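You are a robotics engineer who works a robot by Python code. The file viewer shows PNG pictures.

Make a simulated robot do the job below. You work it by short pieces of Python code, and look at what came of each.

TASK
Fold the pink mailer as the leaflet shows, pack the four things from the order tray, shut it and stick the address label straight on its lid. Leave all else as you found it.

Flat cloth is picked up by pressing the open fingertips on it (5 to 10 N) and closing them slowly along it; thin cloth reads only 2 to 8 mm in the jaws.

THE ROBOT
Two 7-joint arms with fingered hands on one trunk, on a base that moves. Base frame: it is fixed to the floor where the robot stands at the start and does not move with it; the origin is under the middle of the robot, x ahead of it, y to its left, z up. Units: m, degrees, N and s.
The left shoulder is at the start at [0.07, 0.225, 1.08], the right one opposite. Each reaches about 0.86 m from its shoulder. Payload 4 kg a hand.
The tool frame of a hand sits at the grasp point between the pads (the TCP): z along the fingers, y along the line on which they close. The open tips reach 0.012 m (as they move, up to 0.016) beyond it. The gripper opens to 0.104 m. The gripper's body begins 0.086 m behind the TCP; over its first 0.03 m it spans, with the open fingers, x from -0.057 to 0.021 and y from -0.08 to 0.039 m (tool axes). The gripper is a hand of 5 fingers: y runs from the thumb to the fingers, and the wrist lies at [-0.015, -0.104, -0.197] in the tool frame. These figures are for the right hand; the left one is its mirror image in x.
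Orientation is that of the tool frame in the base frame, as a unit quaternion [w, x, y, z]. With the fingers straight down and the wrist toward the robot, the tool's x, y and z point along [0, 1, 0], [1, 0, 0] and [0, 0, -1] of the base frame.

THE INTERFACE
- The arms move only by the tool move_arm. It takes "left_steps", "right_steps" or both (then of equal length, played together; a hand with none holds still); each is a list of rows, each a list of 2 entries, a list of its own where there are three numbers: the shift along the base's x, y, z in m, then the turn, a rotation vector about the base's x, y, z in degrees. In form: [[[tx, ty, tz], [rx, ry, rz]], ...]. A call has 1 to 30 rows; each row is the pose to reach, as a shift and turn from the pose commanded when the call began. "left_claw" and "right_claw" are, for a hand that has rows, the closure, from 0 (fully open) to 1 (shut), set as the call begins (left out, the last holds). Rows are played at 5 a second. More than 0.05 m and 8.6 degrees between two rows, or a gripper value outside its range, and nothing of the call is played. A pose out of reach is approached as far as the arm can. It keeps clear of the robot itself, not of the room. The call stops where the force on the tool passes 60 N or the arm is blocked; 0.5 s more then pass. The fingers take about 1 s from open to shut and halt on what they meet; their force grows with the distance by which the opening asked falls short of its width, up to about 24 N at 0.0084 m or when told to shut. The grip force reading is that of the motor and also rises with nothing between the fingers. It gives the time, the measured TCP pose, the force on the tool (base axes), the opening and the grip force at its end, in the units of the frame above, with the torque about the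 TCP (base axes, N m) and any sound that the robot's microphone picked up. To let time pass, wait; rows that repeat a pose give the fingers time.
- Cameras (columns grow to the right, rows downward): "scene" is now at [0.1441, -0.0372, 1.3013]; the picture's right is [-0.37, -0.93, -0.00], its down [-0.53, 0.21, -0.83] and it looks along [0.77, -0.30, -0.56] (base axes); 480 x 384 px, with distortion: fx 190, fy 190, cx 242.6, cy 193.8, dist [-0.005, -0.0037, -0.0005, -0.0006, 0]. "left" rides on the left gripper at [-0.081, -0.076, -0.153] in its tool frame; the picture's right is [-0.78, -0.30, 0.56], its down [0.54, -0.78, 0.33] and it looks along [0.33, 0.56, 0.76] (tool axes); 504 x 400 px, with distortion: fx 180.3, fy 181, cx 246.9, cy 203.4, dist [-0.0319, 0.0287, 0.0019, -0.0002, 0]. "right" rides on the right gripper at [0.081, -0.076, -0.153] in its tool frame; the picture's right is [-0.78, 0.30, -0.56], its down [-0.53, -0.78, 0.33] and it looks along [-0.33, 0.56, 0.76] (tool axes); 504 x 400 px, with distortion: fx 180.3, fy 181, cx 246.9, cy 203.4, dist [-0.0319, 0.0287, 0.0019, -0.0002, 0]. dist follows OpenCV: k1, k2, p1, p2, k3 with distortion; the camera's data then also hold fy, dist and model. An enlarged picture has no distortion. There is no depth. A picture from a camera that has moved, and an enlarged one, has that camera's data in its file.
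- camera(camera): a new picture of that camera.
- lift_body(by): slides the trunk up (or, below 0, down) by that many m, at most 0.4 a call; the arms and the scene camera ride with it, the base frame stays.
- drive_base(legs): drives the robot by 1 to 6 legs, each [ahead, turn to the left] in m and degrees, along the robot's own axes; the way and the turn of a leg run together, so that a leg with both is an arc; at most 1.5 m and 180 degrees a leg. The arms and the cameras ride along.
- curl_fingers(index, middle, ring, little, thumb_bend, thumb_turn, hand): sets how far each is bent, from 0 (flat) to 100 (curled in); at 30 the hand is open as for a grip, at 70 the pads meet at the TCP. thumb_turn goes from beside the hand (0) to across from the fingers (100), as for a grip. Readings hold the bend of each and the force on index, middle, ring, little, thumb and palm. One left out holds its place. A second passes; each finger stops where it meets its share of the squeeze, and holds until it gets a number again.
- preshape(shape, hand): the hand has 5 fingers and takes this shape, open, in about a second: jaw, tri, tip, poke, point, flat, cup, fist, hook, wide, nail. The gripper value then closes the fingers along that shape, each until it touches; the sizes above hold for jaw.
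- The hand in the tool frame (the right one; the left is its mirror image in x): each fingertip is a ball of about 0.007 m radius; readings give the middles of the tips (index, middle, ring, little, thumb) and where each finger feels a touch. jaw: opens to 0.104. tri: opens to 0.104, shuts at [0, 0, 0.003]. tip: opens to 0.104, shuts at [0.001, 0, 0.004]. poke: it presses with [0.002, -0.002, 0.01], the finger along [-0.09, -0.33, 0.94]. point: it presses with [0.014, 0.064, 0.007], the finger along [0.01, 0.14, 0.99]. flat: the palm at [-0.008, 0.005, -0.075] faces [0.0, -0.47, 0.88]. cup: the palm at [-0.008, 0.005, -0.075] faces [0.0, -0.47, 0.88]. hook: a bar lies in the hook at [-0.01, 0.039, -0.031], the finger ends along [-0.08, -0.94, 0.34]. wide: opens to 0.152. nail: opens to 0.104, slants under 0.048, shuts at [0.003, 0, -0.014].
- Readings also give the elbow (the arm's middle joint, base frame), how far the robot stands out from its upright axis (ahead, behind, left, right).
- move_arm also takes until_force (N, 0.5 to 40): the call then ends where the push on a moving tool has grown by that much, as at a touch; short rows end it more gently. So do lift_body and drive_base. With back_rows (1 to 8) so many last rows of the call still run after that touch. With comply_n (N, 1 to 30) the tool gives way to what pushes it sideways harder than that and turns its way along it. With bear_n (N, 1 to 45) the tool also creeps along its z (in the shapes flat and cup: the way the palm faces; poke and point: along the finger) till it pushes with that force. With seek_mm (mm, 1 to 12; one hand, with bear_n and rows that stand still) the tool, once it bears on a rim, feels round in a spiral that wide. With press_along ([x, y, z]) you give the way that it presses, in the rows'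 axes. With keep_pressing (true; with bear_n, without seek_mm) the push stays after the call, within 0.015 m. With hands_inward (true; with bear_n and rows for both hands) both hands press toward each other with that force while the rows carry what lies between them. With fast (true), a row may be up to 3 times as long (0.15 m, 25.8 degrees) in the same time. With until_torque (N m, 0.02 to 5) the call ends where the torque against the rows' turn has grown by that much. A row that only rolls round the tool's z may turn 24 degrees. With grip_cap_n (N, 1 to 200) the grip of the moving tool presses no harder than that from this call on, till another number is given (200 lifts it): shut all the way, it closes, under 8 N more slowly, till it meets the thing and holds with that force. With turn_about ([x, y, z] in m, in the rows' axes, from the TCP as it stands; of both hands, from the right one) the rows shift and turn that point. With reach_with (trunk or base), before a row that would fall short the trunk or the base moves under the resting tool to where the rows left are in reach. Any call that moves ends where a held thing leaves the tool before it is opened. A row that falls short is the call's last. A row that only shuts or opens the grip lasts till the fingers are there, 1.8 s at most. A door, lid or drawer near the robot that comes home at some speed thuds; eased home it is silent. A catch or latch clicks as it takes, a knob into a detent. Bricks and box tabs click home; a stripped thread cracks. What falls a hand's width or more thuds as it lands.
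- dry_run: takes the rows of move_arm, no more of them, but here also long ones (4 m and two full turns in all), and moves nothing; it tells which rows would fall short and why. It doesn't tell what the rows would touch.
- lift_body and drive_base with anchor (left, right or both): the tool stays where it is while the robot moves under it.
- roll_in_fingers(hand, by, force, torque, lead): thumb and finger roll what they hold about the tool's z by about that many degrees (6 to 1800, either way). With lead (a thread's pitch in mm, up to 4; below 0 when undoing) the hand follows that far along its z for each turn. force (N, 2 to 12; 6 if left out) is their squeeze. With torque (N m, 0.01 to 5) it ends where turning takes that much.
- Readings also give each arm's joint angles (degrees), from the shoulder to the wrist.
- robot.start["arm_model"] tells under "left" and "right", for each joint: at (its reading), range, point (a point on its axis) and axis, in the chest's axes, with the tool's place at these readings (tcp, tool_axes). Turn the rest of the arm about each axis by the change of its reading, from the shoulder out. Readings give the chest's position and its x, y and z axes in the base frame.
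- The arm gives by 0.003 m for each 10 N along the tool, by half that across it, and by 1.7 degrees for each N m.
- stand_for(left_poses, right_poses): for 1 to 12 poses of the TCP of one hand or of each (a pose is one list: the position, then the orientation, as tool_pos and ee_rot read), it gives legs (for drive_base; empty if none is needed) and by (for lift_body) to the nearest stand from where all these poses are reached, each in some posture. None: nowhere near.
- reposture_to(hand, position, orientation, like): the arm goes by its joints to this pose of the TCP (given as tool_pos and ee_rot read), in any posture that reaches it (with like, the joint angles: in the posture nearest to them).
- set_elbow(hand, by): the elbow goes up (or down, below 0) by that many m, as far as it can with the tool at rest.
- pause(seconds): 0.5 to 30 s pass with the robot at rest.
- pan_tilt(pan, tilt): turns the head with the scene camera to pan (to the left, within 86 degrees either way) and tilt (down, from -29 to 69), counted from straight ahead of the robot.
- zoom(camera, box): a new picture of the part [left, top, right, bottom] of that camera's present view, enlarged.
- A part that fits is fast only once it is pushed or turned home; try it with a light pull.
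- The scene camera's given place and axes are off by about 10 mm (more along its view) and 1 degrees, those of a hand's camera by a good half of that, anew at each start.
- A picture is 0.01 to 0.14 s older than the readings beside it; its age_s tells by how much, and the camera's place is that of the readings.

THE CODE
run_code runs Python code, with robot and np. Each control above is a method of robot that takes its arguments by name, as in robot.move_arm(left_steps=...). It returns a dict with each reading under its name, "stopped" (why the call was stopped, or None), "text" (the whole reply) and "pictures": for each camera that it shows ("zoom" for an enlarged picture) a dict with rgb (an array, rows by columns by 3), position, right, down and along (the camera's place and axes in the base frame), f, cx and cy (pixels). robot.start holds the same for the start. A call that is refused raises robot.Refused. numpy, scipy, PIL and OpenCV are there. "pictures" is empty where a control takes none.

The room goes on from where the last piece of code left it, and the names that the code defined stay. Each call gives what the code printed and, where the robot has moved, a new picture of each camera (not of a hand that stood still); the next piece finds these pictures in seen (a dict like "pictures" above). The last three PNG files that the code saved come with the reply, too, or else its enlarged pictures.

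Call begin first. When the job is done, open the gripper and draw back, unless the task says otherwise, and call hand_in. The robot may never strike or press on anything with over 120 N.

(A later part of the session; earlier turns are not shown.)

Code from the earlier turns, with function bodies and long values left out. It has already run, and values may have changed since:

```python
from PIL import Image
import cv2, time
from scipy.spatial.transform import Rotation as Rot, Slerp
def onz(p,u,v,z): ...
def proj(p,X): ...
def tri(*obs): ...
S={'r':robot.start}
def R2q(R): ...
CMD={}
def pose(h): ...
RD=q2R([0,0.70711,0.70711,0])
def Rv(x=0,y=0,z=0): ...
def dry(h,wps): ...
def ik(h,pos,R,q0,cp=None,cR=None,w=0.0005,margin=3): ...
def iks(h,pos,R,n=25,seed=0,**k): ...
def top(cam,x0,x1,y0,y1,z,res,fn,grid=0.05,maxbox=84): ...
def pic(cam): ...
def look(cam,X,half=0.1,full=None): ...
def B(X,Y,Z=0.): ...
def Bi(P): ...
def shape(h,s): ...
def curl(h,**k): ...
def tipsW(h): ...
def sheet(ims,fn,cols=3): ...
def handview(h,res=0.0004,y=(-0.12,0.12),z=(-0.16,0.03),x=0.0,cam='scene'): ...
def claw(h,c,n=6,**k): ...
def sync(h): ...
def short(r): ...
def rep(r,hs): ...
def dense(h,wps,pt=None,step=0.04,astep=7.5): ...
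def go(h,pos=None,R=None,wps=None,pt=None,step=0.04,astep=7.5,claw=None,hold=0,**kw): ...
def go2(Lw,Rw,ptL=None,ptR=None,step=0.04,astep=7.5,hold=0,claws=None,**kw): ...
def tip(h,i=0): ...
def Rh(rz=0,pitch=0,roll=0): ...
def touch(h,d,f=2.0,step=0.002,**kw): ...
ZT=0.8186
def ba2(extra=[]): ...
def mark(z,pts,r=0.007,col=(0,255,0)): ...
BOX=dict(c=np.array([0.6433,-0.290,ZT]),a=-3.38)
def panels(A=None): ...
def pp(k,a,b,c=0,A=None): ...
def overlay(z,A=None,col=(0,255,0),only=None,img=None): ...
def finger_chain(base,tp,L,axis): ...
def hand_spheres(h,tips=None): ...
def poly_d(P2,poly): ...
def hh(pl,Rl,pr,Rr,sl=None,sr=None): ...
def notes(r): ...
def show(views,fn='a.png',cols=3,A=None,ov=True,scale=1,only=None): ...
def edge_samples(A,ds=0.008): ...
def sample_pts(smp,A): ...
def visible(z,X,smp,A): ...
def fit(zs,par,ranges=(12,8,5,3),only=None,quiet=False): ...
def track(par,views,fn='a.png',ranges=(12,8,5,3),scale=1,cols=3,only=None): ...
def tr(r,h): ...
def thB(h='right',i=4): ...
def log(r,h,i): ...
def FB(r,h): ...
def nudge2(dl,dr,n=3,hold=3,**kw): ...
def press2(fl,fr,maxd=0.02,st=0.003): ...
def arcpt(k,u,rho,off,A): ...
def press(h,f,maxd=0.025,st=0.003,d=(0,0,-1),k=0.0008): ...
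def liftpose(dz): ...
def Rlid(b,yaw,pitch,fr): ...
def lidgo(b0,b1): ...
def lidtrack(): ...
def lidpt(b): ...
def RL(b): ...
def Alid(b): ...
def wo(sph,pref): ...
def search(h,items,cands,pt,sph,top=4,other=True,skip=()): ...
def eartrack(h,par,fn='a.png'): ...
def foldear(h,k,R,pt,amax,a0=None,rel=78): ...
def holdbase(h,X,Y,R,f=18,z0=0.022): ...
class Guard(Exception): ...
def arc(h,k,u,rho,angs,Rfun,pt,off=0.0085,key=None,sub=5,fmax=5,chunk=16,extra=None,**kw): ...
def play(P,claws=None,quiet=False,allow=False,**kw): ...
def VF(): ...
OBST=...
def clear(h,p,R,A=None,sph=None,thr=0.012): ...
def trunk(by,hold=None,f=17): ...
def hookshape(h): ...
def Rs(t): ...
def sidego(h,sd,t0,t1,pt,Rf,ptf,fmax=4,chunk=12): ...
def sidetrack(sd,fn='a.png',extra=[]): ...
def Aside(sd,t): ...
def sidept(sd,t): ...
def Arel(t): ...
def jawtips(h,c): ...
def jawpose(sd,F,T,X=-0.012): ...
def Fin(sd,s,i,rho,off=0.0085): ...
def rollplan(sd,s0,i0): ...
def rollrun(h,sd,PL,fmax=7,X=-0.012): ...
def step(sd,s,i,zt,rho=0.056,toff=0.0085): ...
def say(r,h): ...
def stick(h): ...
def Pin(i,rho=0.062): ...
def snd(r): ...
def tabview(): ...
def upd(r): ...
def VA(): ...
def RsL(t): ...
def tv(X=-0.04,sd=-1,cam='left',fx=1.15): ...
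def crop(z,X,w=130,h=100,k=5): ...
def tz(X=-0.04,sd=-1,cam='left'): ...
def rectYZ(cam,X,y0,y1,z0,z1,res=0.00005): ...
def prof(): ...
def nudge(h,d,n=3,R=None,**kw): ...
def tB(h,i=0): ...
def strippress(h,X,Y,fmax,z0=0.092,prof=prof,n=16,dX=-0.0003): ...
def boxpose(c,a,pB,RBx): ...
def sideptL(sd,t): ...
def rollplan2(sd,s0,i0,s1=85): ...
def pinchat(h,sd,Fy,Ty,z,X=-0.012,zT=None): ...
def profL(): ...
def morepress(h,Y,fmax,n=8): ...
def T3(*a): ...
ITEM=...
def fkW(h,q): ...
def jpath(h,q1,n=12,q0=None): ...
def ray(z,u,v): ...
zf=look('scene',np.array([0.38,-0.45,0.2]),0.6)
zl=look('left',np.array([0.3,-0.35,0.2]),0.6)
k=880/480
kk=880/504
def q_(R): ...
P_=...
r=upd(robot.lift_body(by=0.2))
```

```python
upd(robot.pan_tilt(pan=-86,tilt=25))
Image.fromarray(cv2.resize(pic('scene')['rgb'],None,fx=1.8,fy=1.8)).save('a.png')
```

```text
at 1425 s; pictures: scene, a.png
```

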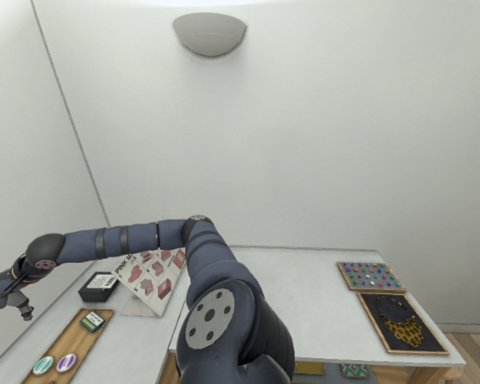

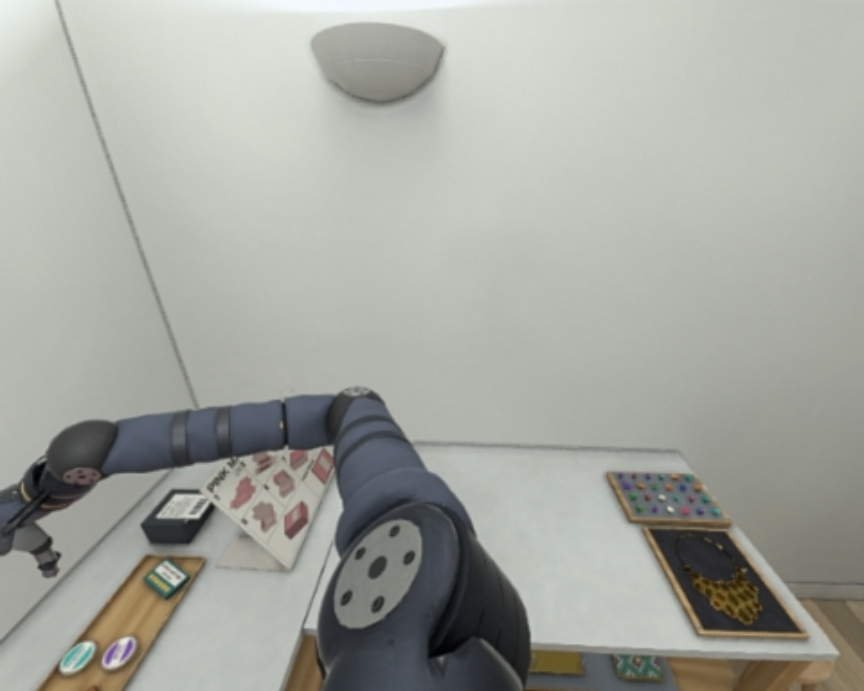

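```python
upd(robot.pan_tilt(pan=-20,tilt=52))
r=upd(robot.drive_base(legs=[[0,-66.9],[0.152,0]])); notes(r); print(r['robot x, y, heading'],r['stopped'])
hd=r['robot x, y, heading'][2]
r=upd(robot.drive_base(legs=[[0,8-hd]])); notes(r); print(r['robot x, y, heading'],r['stopped'],r['left_tool_pos'],r['right_tool_pos'],r['right_elbow'],r['left_elbow'])
for h in('left','right'): sync(h)
```

```text
[0.1217, -0.4055, -70.2] None
[0.1258, -0.3981, 8.0] None [0.5298, -0.1196, 1.1887] [0.7922, -0.6364, 1.2315] [0.402, -0.8813, 1.356] [0.2209, 0.1556, 1.4682]
at 1435 s; pictures: scene, right, left
```

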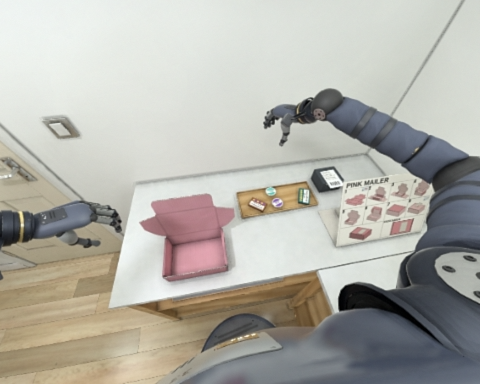

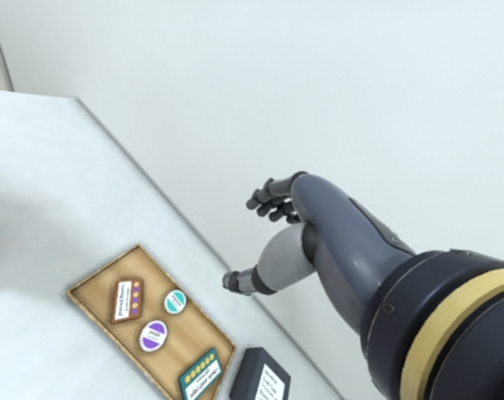

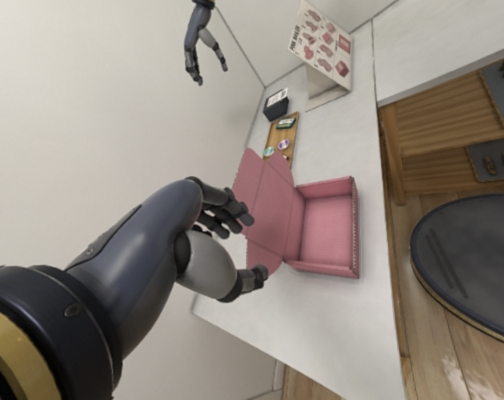

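```python
go('left',np.array([0.49,-0.05,1.20]),CMD['left'][1],quiet=True)
r=upd(robot.lift_body(by=-0.2)); notes(r); print(r['chest position'],r['left_tool_pos'],r['right_tool_pos'],r['right_elbow'])
for h in('left','right'): sync(h)
def armclear(h,q=None,A=None,thr=0.06):
    q=np.array(S['r'][h+'_joint angles']) if q is None else q
    _,_,pts=fkW(h,q); W=np.r_[np.linspace(pts[1],pts[3],20),np.linspace(pts[3],pts[5],20)]; rr=np.r_[np.full(20,0.06),np.linspace(0.055,0.042,20)]; nm=['up']*20+['fore']*20; out={}
    for k,(lo,hi) in {**OBST,'table':([0.41,-1.35,0.78],[1.04,0.06,ZT]),'counter':([-0.8,-1.35,0.78],[0.41,-0.735,ZT])}.items():
        d=np.linalg.norm(np.maximum(0,np.maximum(np.array(lo)-W,W-np.array(hi))),axis=1)-rr; i=d.argmin()
        if d[i]<thr: out[k]=(round(d[i]*1000),nm[i])
    Wb=Bi(W)
    for k,(o,u,v,n,poly) in panels(A).items():
        Q=Wb-o;d=np.hypot(poly_d(np.stack([Q@u,Q@v],1),poly),Q@n)-rr;i=d.argmin()
        if d[i]<thr: out[k]=(round(d[i]*1000),nm[i])
    return out
print(armclear('right'),armclear('left'))
print(BOX)
zs=track(['x','y','a'],[('scene',B(0.0,0,0.1),0.3),('left',B(0,-0.03,0.05),0.2)],fn=None); print(BOX)
shape('right','tri'); claw('right',0.3)
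im=top('right',0.68,0.90,-0.94,-0.48,0.8345,0.0003,'b.png')
```

```text
[0.1234, -0.4, 1.2246] [0.4894, -0.0501, 1.001] [0.7911, -0.6374, 1.0326] [0.405, -0.8813, 1.155]
{} {}
{'c': array([ 0.5704, -0.282 ,  0.8186]), 'a': -1.5708063703476471}
fit n=603 med=0.95px {'x': 569.7, 'y': -280.6, 'a': -1.7}
{'c': array([ 0.5697, -0.2806,  0.8186]), 'a': -1.6917321853624023}
right tri [30.0, 30.0, 93.0, 92.0, 34.0, 98.0] [[0.0087, 0.0582, 0.0027], [-0.0091, 0.0582, 0.0044], [-0.0249, -0.0072, -0.0528], [-0.0378, -0.0098, -0.0552], [-0.0001, -0.0602, 0.0013]] 0.0974
right claw 0.3 w 0.0735 [42.0, 42.0, 95.0, 96.0, 41.0, 99.0] [0.0076, 0.0425, 0.0046] [0.0001, -0.0447, 0.0032] [0.1, 0.1, 0.0, 0.0, 0.0, 0.1] [0.6, 0.3, -0.4]
at 1442 s; pictures: scene, right, left, b.png
```

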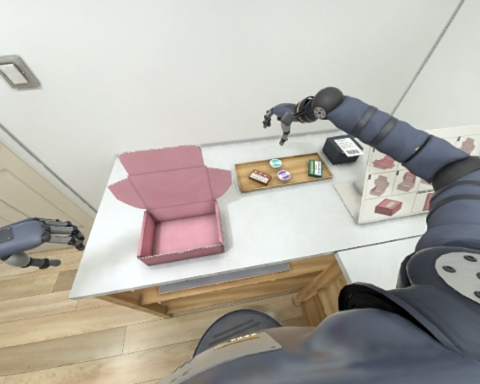

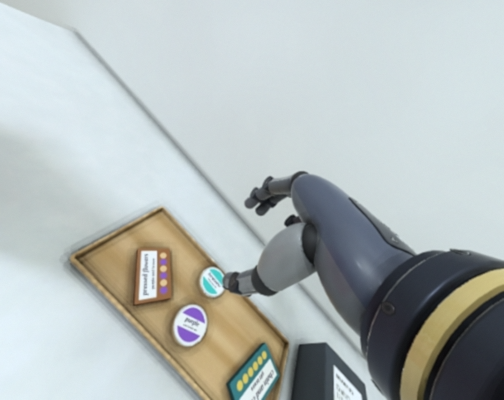

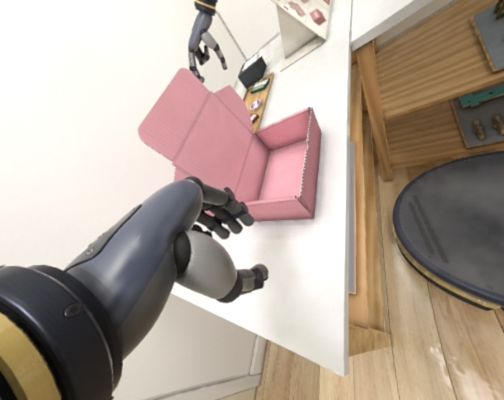

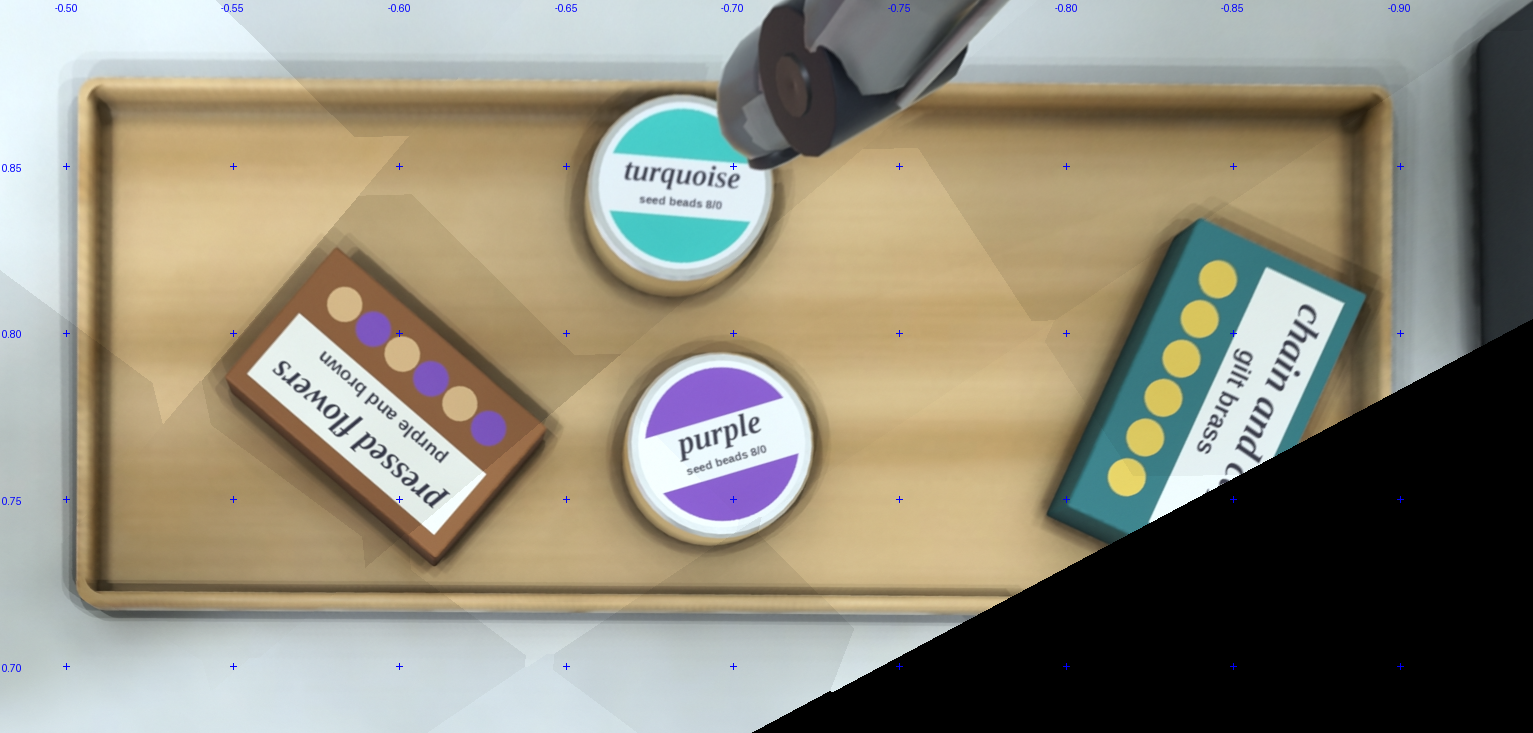

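```python
ITEM['brown'].update(c=np.array([0.779,-0.596]),yaw=-40.7); ITEM['tq']['c']=np.array([0.8435,-0.6845]); ITEM['pu']['c']=np.array([0.7665,-0.6965])
def Rz(y,p=0): return Rv(z=y)*Rv(y=-p)*RD
def chk(h,wps,sph=None,n=6,thr=0.02,skip=()):
    q=np.array(S['r'][h+'_joint angles']); p0,R0=CMD[h]
    for p1,R1 in wps:
        worst={}
        for t in np.linspace(0,1,n+1)[1:]:
            p=p0+(p1-p0)*t; R=Rot.from_rotvec((R1*R0.inv()).as_rotvec()*t)*R0
            q,e,a,_=ik(h,p,R,q); c={**clear(h,p,R,sph=sph,thr=thr),**{'arm_'+k:v for k,v in armclear(h,q,thr=0.05).items()}}
            if e>0.002: c['IK']=(-round(e*1000),'')
            for k,v in c.items():
                if k not in skip and (k not in worst or v[0]<worst[k][0]): worst[k]=v
        print(p1.round(3),q.round(),worst); p0,R0=p1,R1
c=ITEM['brown']['c']; Rg=Rz(-40.7)
WP=[(np.array([*c,0.92]),Rg),(np.array([*c,0.835]),Rg),(np.array([*c,0.94]),Rg),(np.array([0.72,-0.62,0.95]),Rz(20)),(np.array([0.58,-0.55,0.96]),Rz(80)),(B(0.0,-0.036,0.13),Rh(90,0)),(B(0.005,-0.036,0.016),Rh(90,0))]
chk('right',WP); dry('right',WP)
```

```text
[ 0.779 -0.596  0.92 ] [ 58.  38. -61.  89.  28. -97.  87.] {}
[ 0.779 -0.596  0.835] [ 52.  36. -64.  82.  23. -87.  91.] {'tray': (-18, 'th2'), 'table': (5, 'idx2'), 'arm_dR': (47, 'fore')}
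[ 0.779 -0.596  0.94 ] [ 59.  38. -60.  90.  29. -99.  86.] {'tray': (-5, 'idx2')}
[ 0.72 -0.62  0.95] [ 54.  64. -59. 107.  57. -60.  31.] {}
[ 0.58 -0.55  0.96] [ 52.  68. -58. 119.  94. -60. -30.] {}
[ 0.569 -0.317  0.949] [ 72.  31. -83. 107.  79. -56.  -7.] {}
[ 0.574 -0.317  0.835] [ 62.  29. -88.  98.  73. -46. -14.] {'arm_tk': (43, 'fore'), 'iR': (12, 'th0-'), 'arm_lid': (38, 'fore'), 'arm_dR': (31, 'fore'), 'ebR': (16, 'th0+'), 'sR': (18, 'th0+'), 'table': (4, 'idx2'), 'base': (3, 'idx2+'), 'efR': (18, 'th0+'), 'lid': (19, 'palm+')}
every row is in reach
right fingertips at the last pose, as now bent (base frame): [[0.567, -0.271, 0.831], [0.584, -0.271, 0.831], [0.599, -0.322, 0.89], [0.61, -0.324, 0.897], [0.572, -0.359, 0.832]]
at 1442 s; pictures: scene
```

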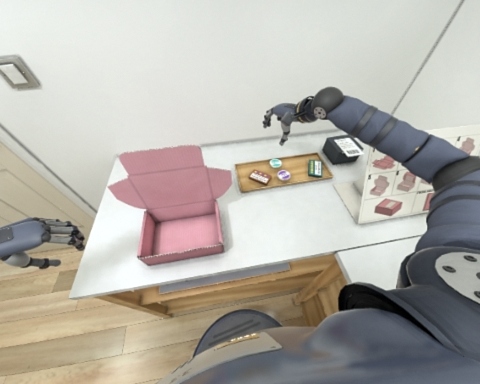

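```python
def tipsview(h,X,half=0.07,cams=None,fn='a.png'):
    ims=[]
    for cam in cams or (h,'scene'):
        z=look(cam,X,half); im=np.ascontiguousarray(z['rgb']).copy()
        T=tipsW(h)[[0,1,4]].copy(); T[:,2]=X[2]
        for u,v in proj(z,T): 
            rr=0.007*z['f']/((X-z['position'])@z['along']); cv2.circle(im,(int(u),int(v)),int(rr),(255,0,0),1)
        ims.append(cv2.resize(im,(750,int(750*im.shape[0]/im.shape[1])),interpolation=cv2.INTER_CUBIC))
    sheet(ims,fn,2)
go('right',wps=[(np.array([*c,0.93]),Rg),(np.array([*c,0.862]),Rg)],claw=0.25,hold=3)
print(S['r']['right_joint angles'],armclear('right'),tipsW('right')[[0,1,4]].round(4))
tipsview('right',np.array([*c,0.8345]))
```

```text
t1445 | r tcpB [ 0.2202 -0.3089  0.042 ] idxB [ 0.2608 -0.3324  0.0383] F [-0.1 -0.2 -0.4] ff [0.0, 0.1, 0.0, 0.1, 0.0, 0.0] w 0.0792 
[52.4, 35.9, -61.5, 84.3, 23.1, -90.1, 88.8] {'dR': (54, 'fore')} [[ 0.8205 -0.6205  0.8569]
 [ 0.8094 -0.6319  0.8568]
 [ 0.7452 -0.5655  0.8581]]
at 1445 s; pictures: scene, right, a.png
```

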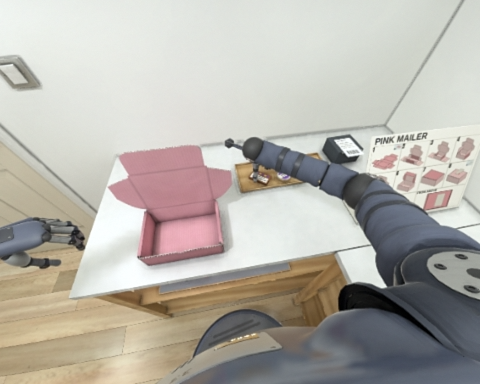

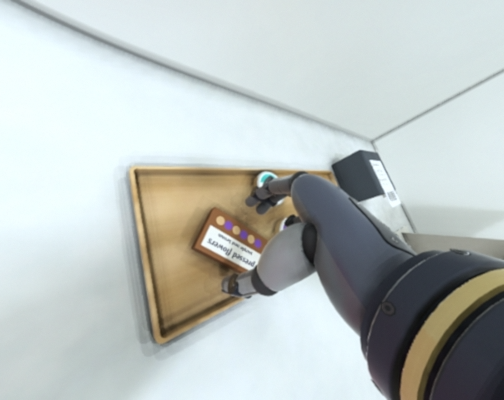

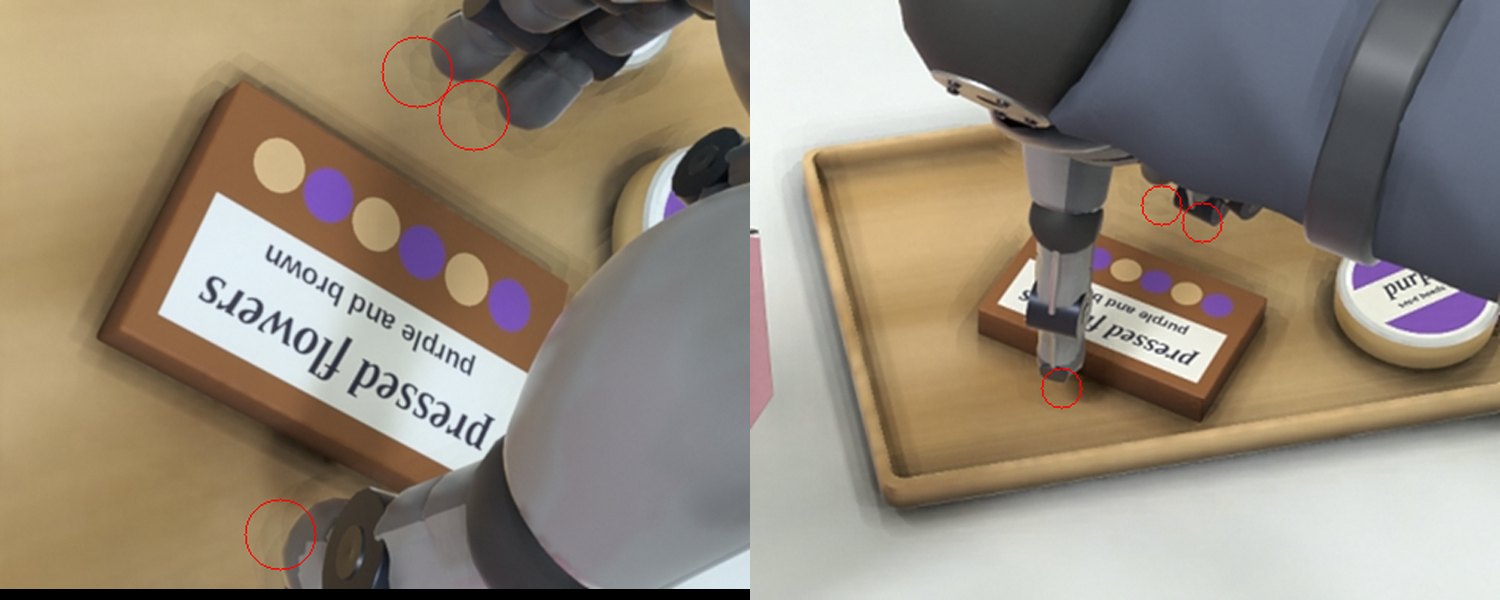

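```python
def down(h,z1,z2,f=1.2,st=0.0015):
    p,R=CMD[h]; r=go(h,np.array([p[0],p[1],z1]),R,step=0.007,hold=3,quiet=True); F0=0
    while CMD[h][0][2]>z2+1e-4 and r[h+'_contact_force'][2]<f and max(r[h+'_finger forces'])<f*1.5:
        r=go(h,CMD[h][0]-[0,0,st],R,hold=3,quiet=True)
    print('down z',round(CMD[h][0][2],4),r[h+'_tool_pos'],r[h+'_contact_force'],r[h+'_finger forces']); return r
def grab(h,cap=9,zf=0.8335):
    r=down(h,0.841,zf)
    if r[h+'_contact_force'][2]>1.2: go(h,CMD[h][0]+[0,0,0.0012],hold=2,quiet=True)
    claw(h,1.0,n=9,grip_cap_n=cap)
    r=go(h,CMD[h][0]+[0,0,0.03],step=0.005,hold=4); return r
grab('right')
tipsview('right',pose('right')[0])
```

```text
down z 0.835 [0.7797, -0.594, 0.8361] [-2.0, 0.7, 2.6] [0.0, 2.9, 0.1, 0.0, 0.0, 0.0]
right claw 1.0 w 0.0456 [54.0, 54.0, 100.0, 100.0, 51.0, 100.0] [0.009, 0.0275, 0.0046] [-0.0002, -0.0347, 0.0026] [5.5, 4.6, 0.0, 0.0, 9.5, 0.0] [0.3, -0.2, 1.1]
   >> right_touch: [[0.0088, 0.0231, 0.0053], [-0.0091, 0.0232, 0.0041], -, -, [0.0004, -0.03, 0.0042]]
t1456 | r tcpB [ 0.2187 -0.309   0.0469] idxB [ 0.2457 -0.3193  0.0423] F [ 0.2 -0.  -0.3] ff [4.1, 4.6, 0.0, 0.1, 8.7, 0.0] w 0.0456 
   >> right_touch: [[0.0089, 0.0222, 0.004], [-0.0089, 0.0236, 0.0038], -, -, [0.0002, -0.0292, 0.0031]]
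at 1456 s; pictures: scene, right, a.png
```

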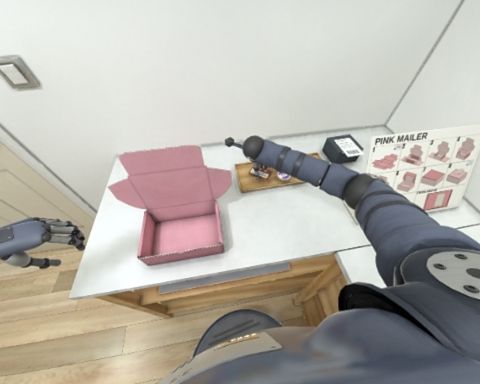

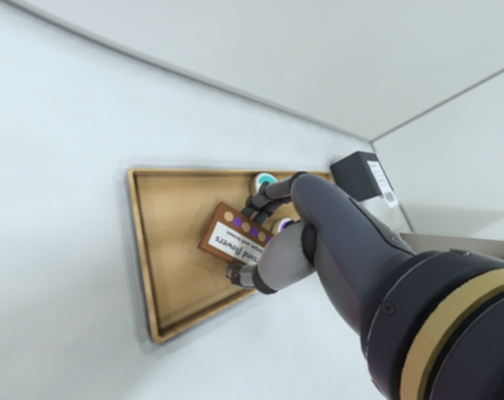

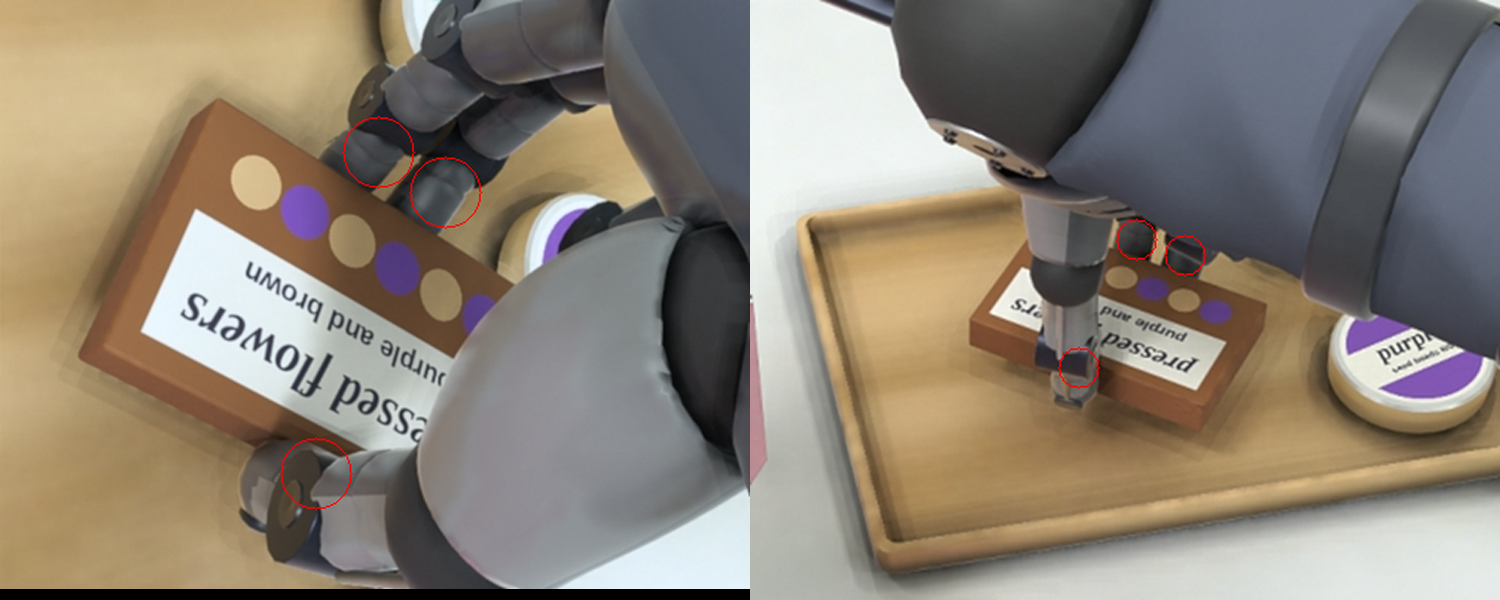

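```python
def tobox(X,Y,yaw=90):
    p,R=CMD['right']
    go('right',wps=[(np.array([p[0],p[1],0.94]),R),(np.array([0.72,-0.62,0.95]),Rz(20)),(np.array([0.58,-0.55,0.96]),Rz(80)),(B(X-0.005,Y,0.13),Rh(yaw,0))],step=0.03,hold=3)
    print(S['r']['right_joint angles'],armclear('right'))
tobox(0.003,-0.0325)
zs=track(['x','y','a'],[('scene',B(0.0,0,0.1),0.3),('left',B(0,-0.03,0.05),0.2),('right',B(-0.02,0,0.03),0.15)],fn='b.png'); print(BOX)
go('right',B(0.003,-0.0325,0.10),Rh(90,0),step=0.01,quiet=True)
down('right',ZT+0.022,ZT+0.0135)
print(armclear('right'))
```

```text
t1462 | r tcpB [-0.0022 -0.031   0.1303] idxB [-0.0112 -0.0035  0.1257] F [-0.   0.1 -1.5] ff [4.2, 4.7, 0.0, 0.0, 8.9, 0.0] w 0.0447 
   >> right_touch: [[0.009, 0.0221, 0.0048], [-0.009, 0.0221, 0.0041], -, -, [-0.0001, -0.03, 0.003]]
[60.6, 27.8, -68.6, 107.1, 72.3, -66.5, -9.3] {'tk': (56, 'fore')}
fit n=615 med=0.88px {'x': 569.7, 'y': -281.9, 'a': -1.5}
{'c': array([ 0.5697, -0.2819,  0.8186]), 'a': -1.4923269587541739}
down z 0.8402 [0.571, -0.3115, 0.8395] [-0.5, 0.0, -0.2] [4.1, 4.4, 0.1, 0.1, 8.6, 0.0]
{'lid': (40, 'fore'), 'dR': (34, 'fore'), 'tk': (44, 'fore')}
at 1467 s; pictures: scene, right, b.png
```

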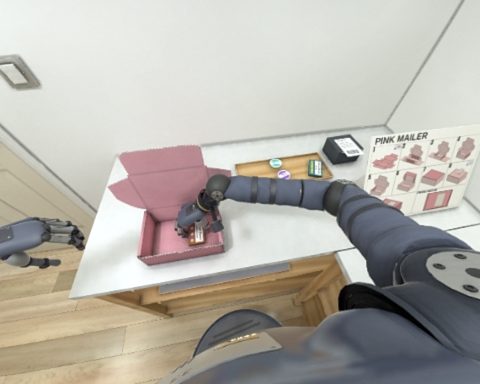

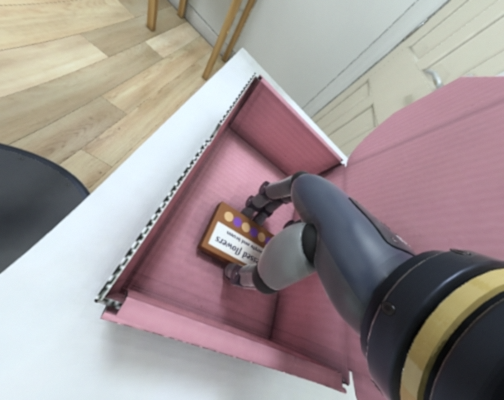

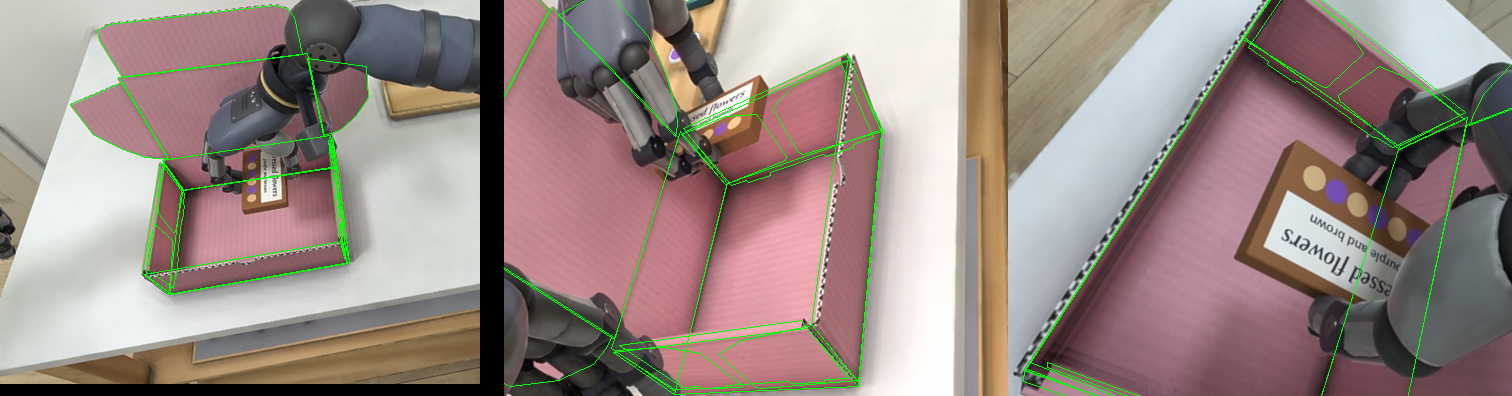

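```python
def setdown(h,z1,z2,f=1.2,st=0.0015,c=0.36):
    p,R=CMD[h]; r=go(h,np.array([p[0],p[1],z1]),R,step=0.007,hold=3,quiet=True)
    while CMD[h][0][2]>z2+1e-4 and r[h+'_contact_force'][2]<f:
        r=go(h,CMD[h][0]-[0,0,st],R,hold=3,quiet=True)
    print('set z',round(CMD[h][0][2],4),r[h+'_tool_pos'],r[h+'_contact_force'])
    if r[h+'_contact_force'][2]>2: go(h,CMD[h][0]+[0,0,0.0008],hold=2,quiet=True)
    claw(h,c,n=6)
setdown('right',ZT+0.02,ZT+0.012)
go('right',CMD['right'][0]+[0,0,0.03],step=0.008,quiet=True)
go('right',B(0.0,-0.035,0.13),Rh(90,0),step=0.02,quiet=True)
# hover for green, across its long way
cg=ITEM['green']['c']; Rg=Rz(-25.3)
WP=[(np.array([0.58,-0.55,0.96]),Rz(70)),(np.array([0.72,-0.68,0.95]),Rz(10)),(np.array([*cg,0.93])+[0.003,0.008,0],Rg),(np.array([*cg,0.836])+[0.003,0.008,0],Rg)]
chk('right',WP); dry('right',WP)
```

```text
set z 0.8341 [0.5717, -0.313, 0.8353] [0.3, 1.1, 1.8]
right claw 0.36 w 0.0654 [45.0, 45.0, 95.0, 96.0, 45.0, 99.0] [0.0088, 0.0408, 0.0042] [0.0002, -0.0424, 0.0036] [0.2, 2.8, 0.0, 0.1, 0.0, 0.0] [0.0, -1.6, 3.1]
   >> right_touch: [-, [-0.0115, 0.0398, 0.0126], -, -, -]
[ 0.58 -0.55  0.96] [ 37.  66. -41. 122.  83. -63. -17.] {}
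[ 0.72 -0.68  0.95] [ 37.  65. -37. 106.  53. -65.  31.] {}
[ 0.782 -0.837  0.93 ] [ 40.  62. -35.  83.  42. -68.  47.] {'arm_leaf5': (19, 'fore'), 'arm_leaf4': (44, 'fore')}
[ 0.782 -0.837  0.836] [ 34.  57. -38.  75.  37. -57.  49.] {'arm_leaf4': (8, 'fore'), 'arm_leaf5': (10, 'fore'), 'tray': (-18, 'th2'), 'arm_leaf3': (24, 'fore'), 'table': (6, 'th2'), 'printer': (19, 'lit0')}
every row is in reach
right fingertips at the last pose, as now bent (base frame): [[0.823, -0.846, 0.831], [0.816, -0.862, 0.832], [0.766, -0.856, 0.891], [0.76, -0.866, 0.898], [0.745, -0.819, 0.833]]
at 1475 s; pictures: scene, right
```

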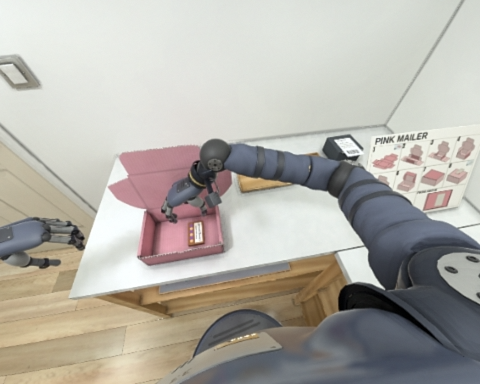

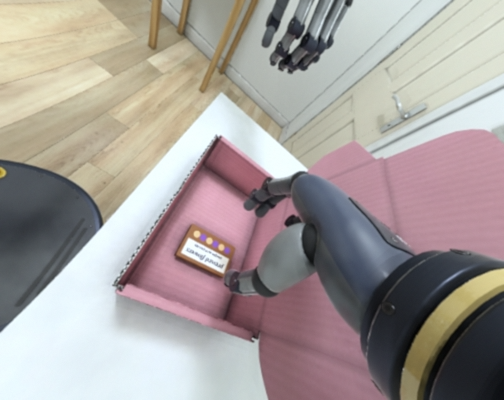

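```python
pg=np.array([*cg,0.836])+[0.003,0.008,0]
sol=iks('right',pg,Rg,n=40)
sol.sort(key=lambda s:s[2][2])
for m,q,el in sol[::2]: print(round(m),q.round(),el.round(2),armclear('right',q,thr=0.08))
```

```text
34 [ 32.  11.  34.  75.  -7. -70.  -5.] [ 0.42 -0.66  0.96] {'leaf3': (62, 'fore'), 'leaf4': (47, 'fore'), 'leaf5': (37, 'fore')}
33 [ 32.  10.  35.  75.  -8. -70.  -5.] [ 0.42 -0.66  0.96] {'leaf3': (63, 'fore'), 'leaf4': (48, 'fore'), 'leaf5': (37, 'fore')}
46 [ 24.  32.   6.  75.  14. -69.  21.] [ 0.38 -0.77  0.98] {'leaf2': (56, 'fore'), 'leaf3': (39, 'fore'), 'leaf4': (34, 'fore'), 'leaf5': (34, 'fore')}
3 [ 41.   1.  51.  75. 161.  67. 162.] [ 0.45 -0.61  0.98] {'leaf3': (70, 'fore'), 'leaf4': (49, 'fore'), 'leaf5': (37, 'fore')}
47 [ 23.  36.   1.  75.  17. -68.  25.] [ 0.37 -0.79  0.99] {'leaf1': (79, 'fore'), 'leaf2': (52, 'fore'), 'leaf3': (34, 'fore'), 'leaf4': (32, 'fore'), 'leaf5': (32, 'fore')}
19 [ 49.  -4.  64.  75. -27. -63. -29.] [ 0.47 -0.57  1.01] {'leaf3': (72, 'fore'), 'leaf4': (49, 'fore'), 'leaf5': (37, 'fore')}
52 [ 25.  47. -16.  75.  27. -63.  37.] [ 0.37 -0.83  1.03] {'leaf2': (49, 'fore'), 'leaf3': (22, 'fore'), 'leaf4': (18, 'fore'), 'leaf5': (23, 'fore')}
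18 [  30.   54.  -30.   75. -146.   59. -135.] [ 0.37 -0.86  1.06] {'leaf2': (55, 'fore'), 'leaf3': (22, 'fore'), 'leaf4': (11, 'fore'), 'leaf5': (16, 'fore')}
15 [ 64.  -8.  88.  75. -40. -54. -45.] [ 0.52 -0.55  1.08] {'leaf3': (72, 'fore'), 'leaf4': (49, 'fore'), 'leaf5': (37, 'fore')}
63 [ 44.  62. -57.  75.  42. -52.  56.] [ 0.39 -0.88  1.11] {'leaf2': (70, 'fore'), 'leaf3': (31, 'fore'), 'leaf4': (5, 'fore'), 'leaf5': (9, 'fore')}
16 [ 72.  -7.  99.  75. -45. -48. -53.] [ 0.53 -0.55  1.12] {'leaf3': (72, 'fore'), 'leaf4': (49, 'fore'), 'leaf5': (37, 'fore')}
30 [  58.   65.  -79.   75. -134.   47. -117.] [ 0.4  -0.88  1.14] {'leaf2': (80, 'fore'), 'leaf3': (38, 'fore'), 'leaf4': (8, 'fore'), 'leaf5': (8, 'fore')}
57 [ 66.  65. -90.  75.  48. -44.  66.] [ 0.41 -0.88  1.16] {'leaf3': (41, 'fore'), 'leaf4': (11, 'fore'), 'leaf5': (7, 'fore')}
20 [ 84.  -3. 118.  75. 127.  38. 114.] [ 0.55 -0.57  1.18] {'leaf3': (72, 'fore'), 'leaf4': (49, 'fore'), 'leaf5': (37, 'fore')}
13 [ 94.   4. 134.  75. 123.  27. 100.] [ 0.55 -0.6   1.23] {'leaf3': (72, 'fore'), 'leaf4': (49, 'fore'), 'leaf5': (37, 'fore')}
10 [ 95.   5. 137.  75. 123.  26.  98.] [ 0.55 -0.61  1.24] {'leaf3': (72, 'fore'), 'leaf4': (49, 'fore'), 'leaf5': (37, 'fore')}
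3 [ 99.  10. 144.  75. 123.  21.  90.] [ 0.55 -0.63  1.26] {'leaf3': (72, 'fore'), 'leaf4': (49, 'fore'), 'leaf5': (37, 'fore')}
at 1475 s; pictures: none, as the robot has not moved
```

```python
go('right',wps=[(np.array([0.58,-0.52,0.96]),Rz(70)),(np.array([0.74,-0.68,0.95]),Rz(0)),(np.array([0.78,-0.75,0.92]),Rg)],claw=0.0,step=0.03,hold=2)
print(S['r']['right_joint angles'],S['r']['right_elbow'],armclear('right',thr=0.1))
r=upd(robot.set_elbow(hand='right',by=float(0.985-S['r']['right_elbow'][2]))); notes(r)
print(S['r']['right_joint angles'],S['r']['right_elbow'],armclear('right',thr=0.1))
```

```text
t1480 | r tcpB [ 0.2234 -0.4621  0.1004] idxB [ 0.2785 -0.4771  0.0968] F [ 0.1 -0.6 -0. ] ff [0.0, 0.1, 0.0, 0.1, 0.1, 0.1] w 0.0982 
[52.0, 60.5, -55.9, 90.2, 40.3, -70.9, 63.0] [0.4078, -0.8649, 1.1216] {'leaf3': (99, 'fore'), 'leaf4': (74, 'fore'), 'leaf5': (65, 'fore')}
[29.3, 33.4, -4.9, 90.1, 14.2, -86.1, 33.3] [0.3999, -0.77, 0.9917] {'leaf3': (95, 'fore'), 'leaf4': (94, 'fore'), 'leaf5': (99, 'fore')}
at 1483 s; pictures: scene, right
```

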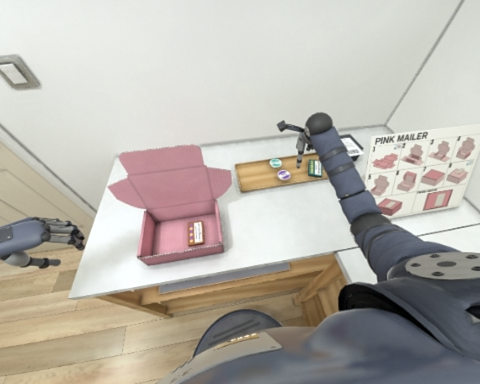

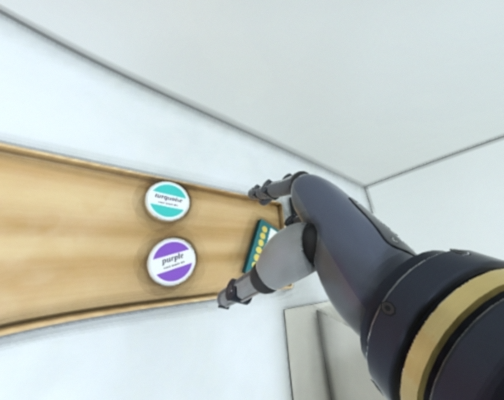

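```python
pg=np.array([0.7872,-0.8336])
for P in([0.783,-0.79,0.90],[0.786,-0.82,0.88],[*pg,0.862]):
    go('right',np.array(P),Rg,step=0.02,hold=2,quiet=True); ac=armclear('right',thr=0.1); print(S['r']['right_elbow'],ac)
    assert min([v[0] for v in ac.values()]+[99])>20
print(S['r']['right_fingertips'],tipsW('right')[[0,1,4]].round(4))
tipsview('right',np.array([*pg,0.8345]),half=0.08)
```

```text
[0.391, -0.783, 0.9965] {'leaf2': (86, 'fore'), 'leaf3': (71, 'fore'), 'leaf4': (65, 'fore'), 'leaf5': (67, 'fore')}
[0.3842, -0.7912, 0.9979] {'leaf1': (97, 'fore'), 'leaf2': (71, 'fore'), 'leaf3': (52, 'fore'), 'leaf4': (43, 'fore'), 'leaf5': (44, 'fore')}
[0.3832, -0.7914, 0.9949] {'leaf1': (89, 'fore'), 'leaf2': (62, 'fore'), 'leaf3': (42, 'fore'), 'leaf4': (35, 'fore'), 'leaf5': (36, 'fore')}
[[0.0083, 0.0565, 0.0035], [-0.0095, 0.0589, 0.0045], [-0.0257, -0.0068, -0.0553], [-0.0355, -0.0075, -0.0621], [0.0002, -0.0598, 0.0016]] [[ 0.8413 -0.8499  0.8579]
 [ 0.8358 -0.867   0.857 ]
 [ 0.7329 -0.807   0.86  ]]
at 1490 s; pictures: scene, right, a.png
```

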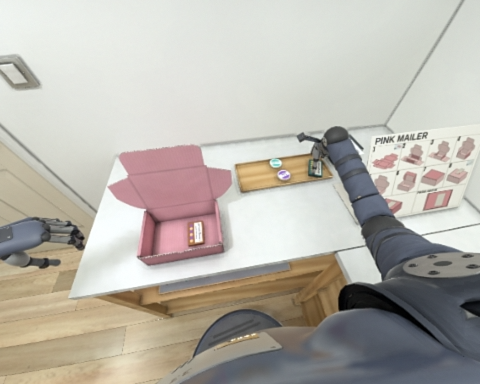

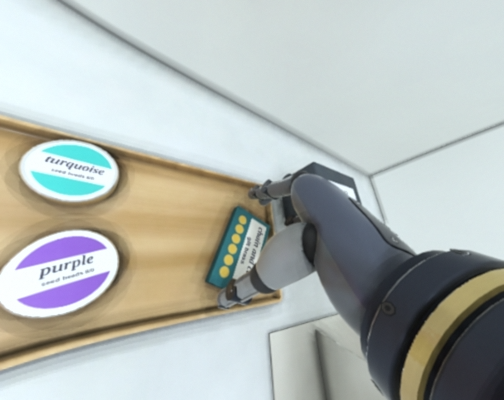

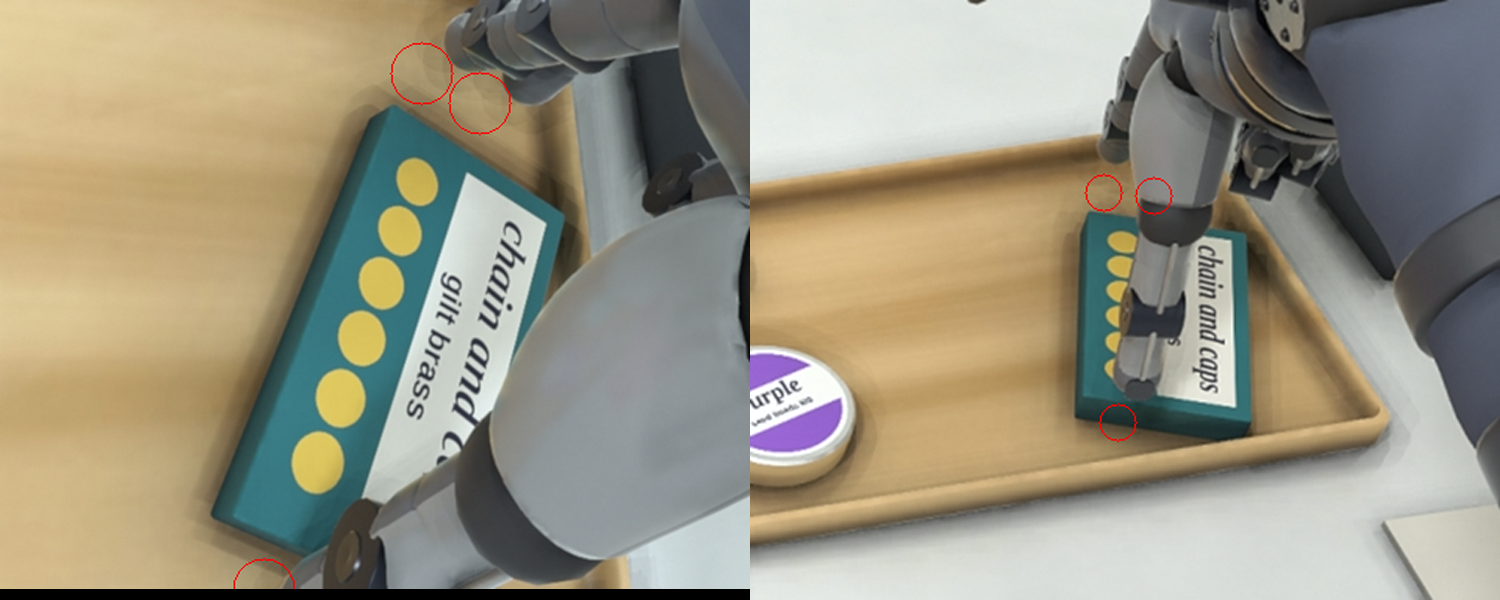

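```python
pg=np.array([0.7862,-0.8352]); Rg=Rz(-25.3,1.3)
go('right',np.array([*pg,0.85]),Rg,step=0.006,hold=2,quiet=True)
grab('right',cap=10,zf=0.833)
print(armclear('right'))
tipsview('right',pose('right')[0],half=0.08)
```

```text
down z 0.8335 [0.7873, -0.8345, 0.8334] [0.2, 0.4, 1.9] [0.0, 1.2, 0.0, 0.0, 0.3, 0.0]
right claw 1.0 w 0.0913 [33.0, 34.0, 100.0, 100.0, 39.0, 98.0] [0.0086, 0.0555, 0.0032] [0.0, -0.0533, 0.0024] [5.4, 5.2, 0.0, 0.1, 11.7, 0.0] [-0.2, 0.9, 1.7]
   >> right_touch: [[0.0097, 0.0483, 0.0007], [-0.0086, 0.048, 0.0041], -, -, [0.0, -0.0481, -0.0004]]
t1506 | r tcpB [ 0.2317 -0.5477  0.046 ] idxB [ 0.2846 -0.5613  0.043 ] F [ 0.2  0.1 -0.6] ff [5.1, 4.8, 0.0, 0.0, 10.1, 0.0] w 0.0915 
   >> right_touch: [[0.0084, 0.0477, 0.0003], [-0.0086, 0.0482, 0.0042], -, -, [0.0004, -0.0463, 0.0]]
{'leaf3': (41, 'fore'), 'leaf4': (34, 'fore'), 'leaf5': (34, 'fore')}
at 1506 s; pictures: scene, right, a.png
```

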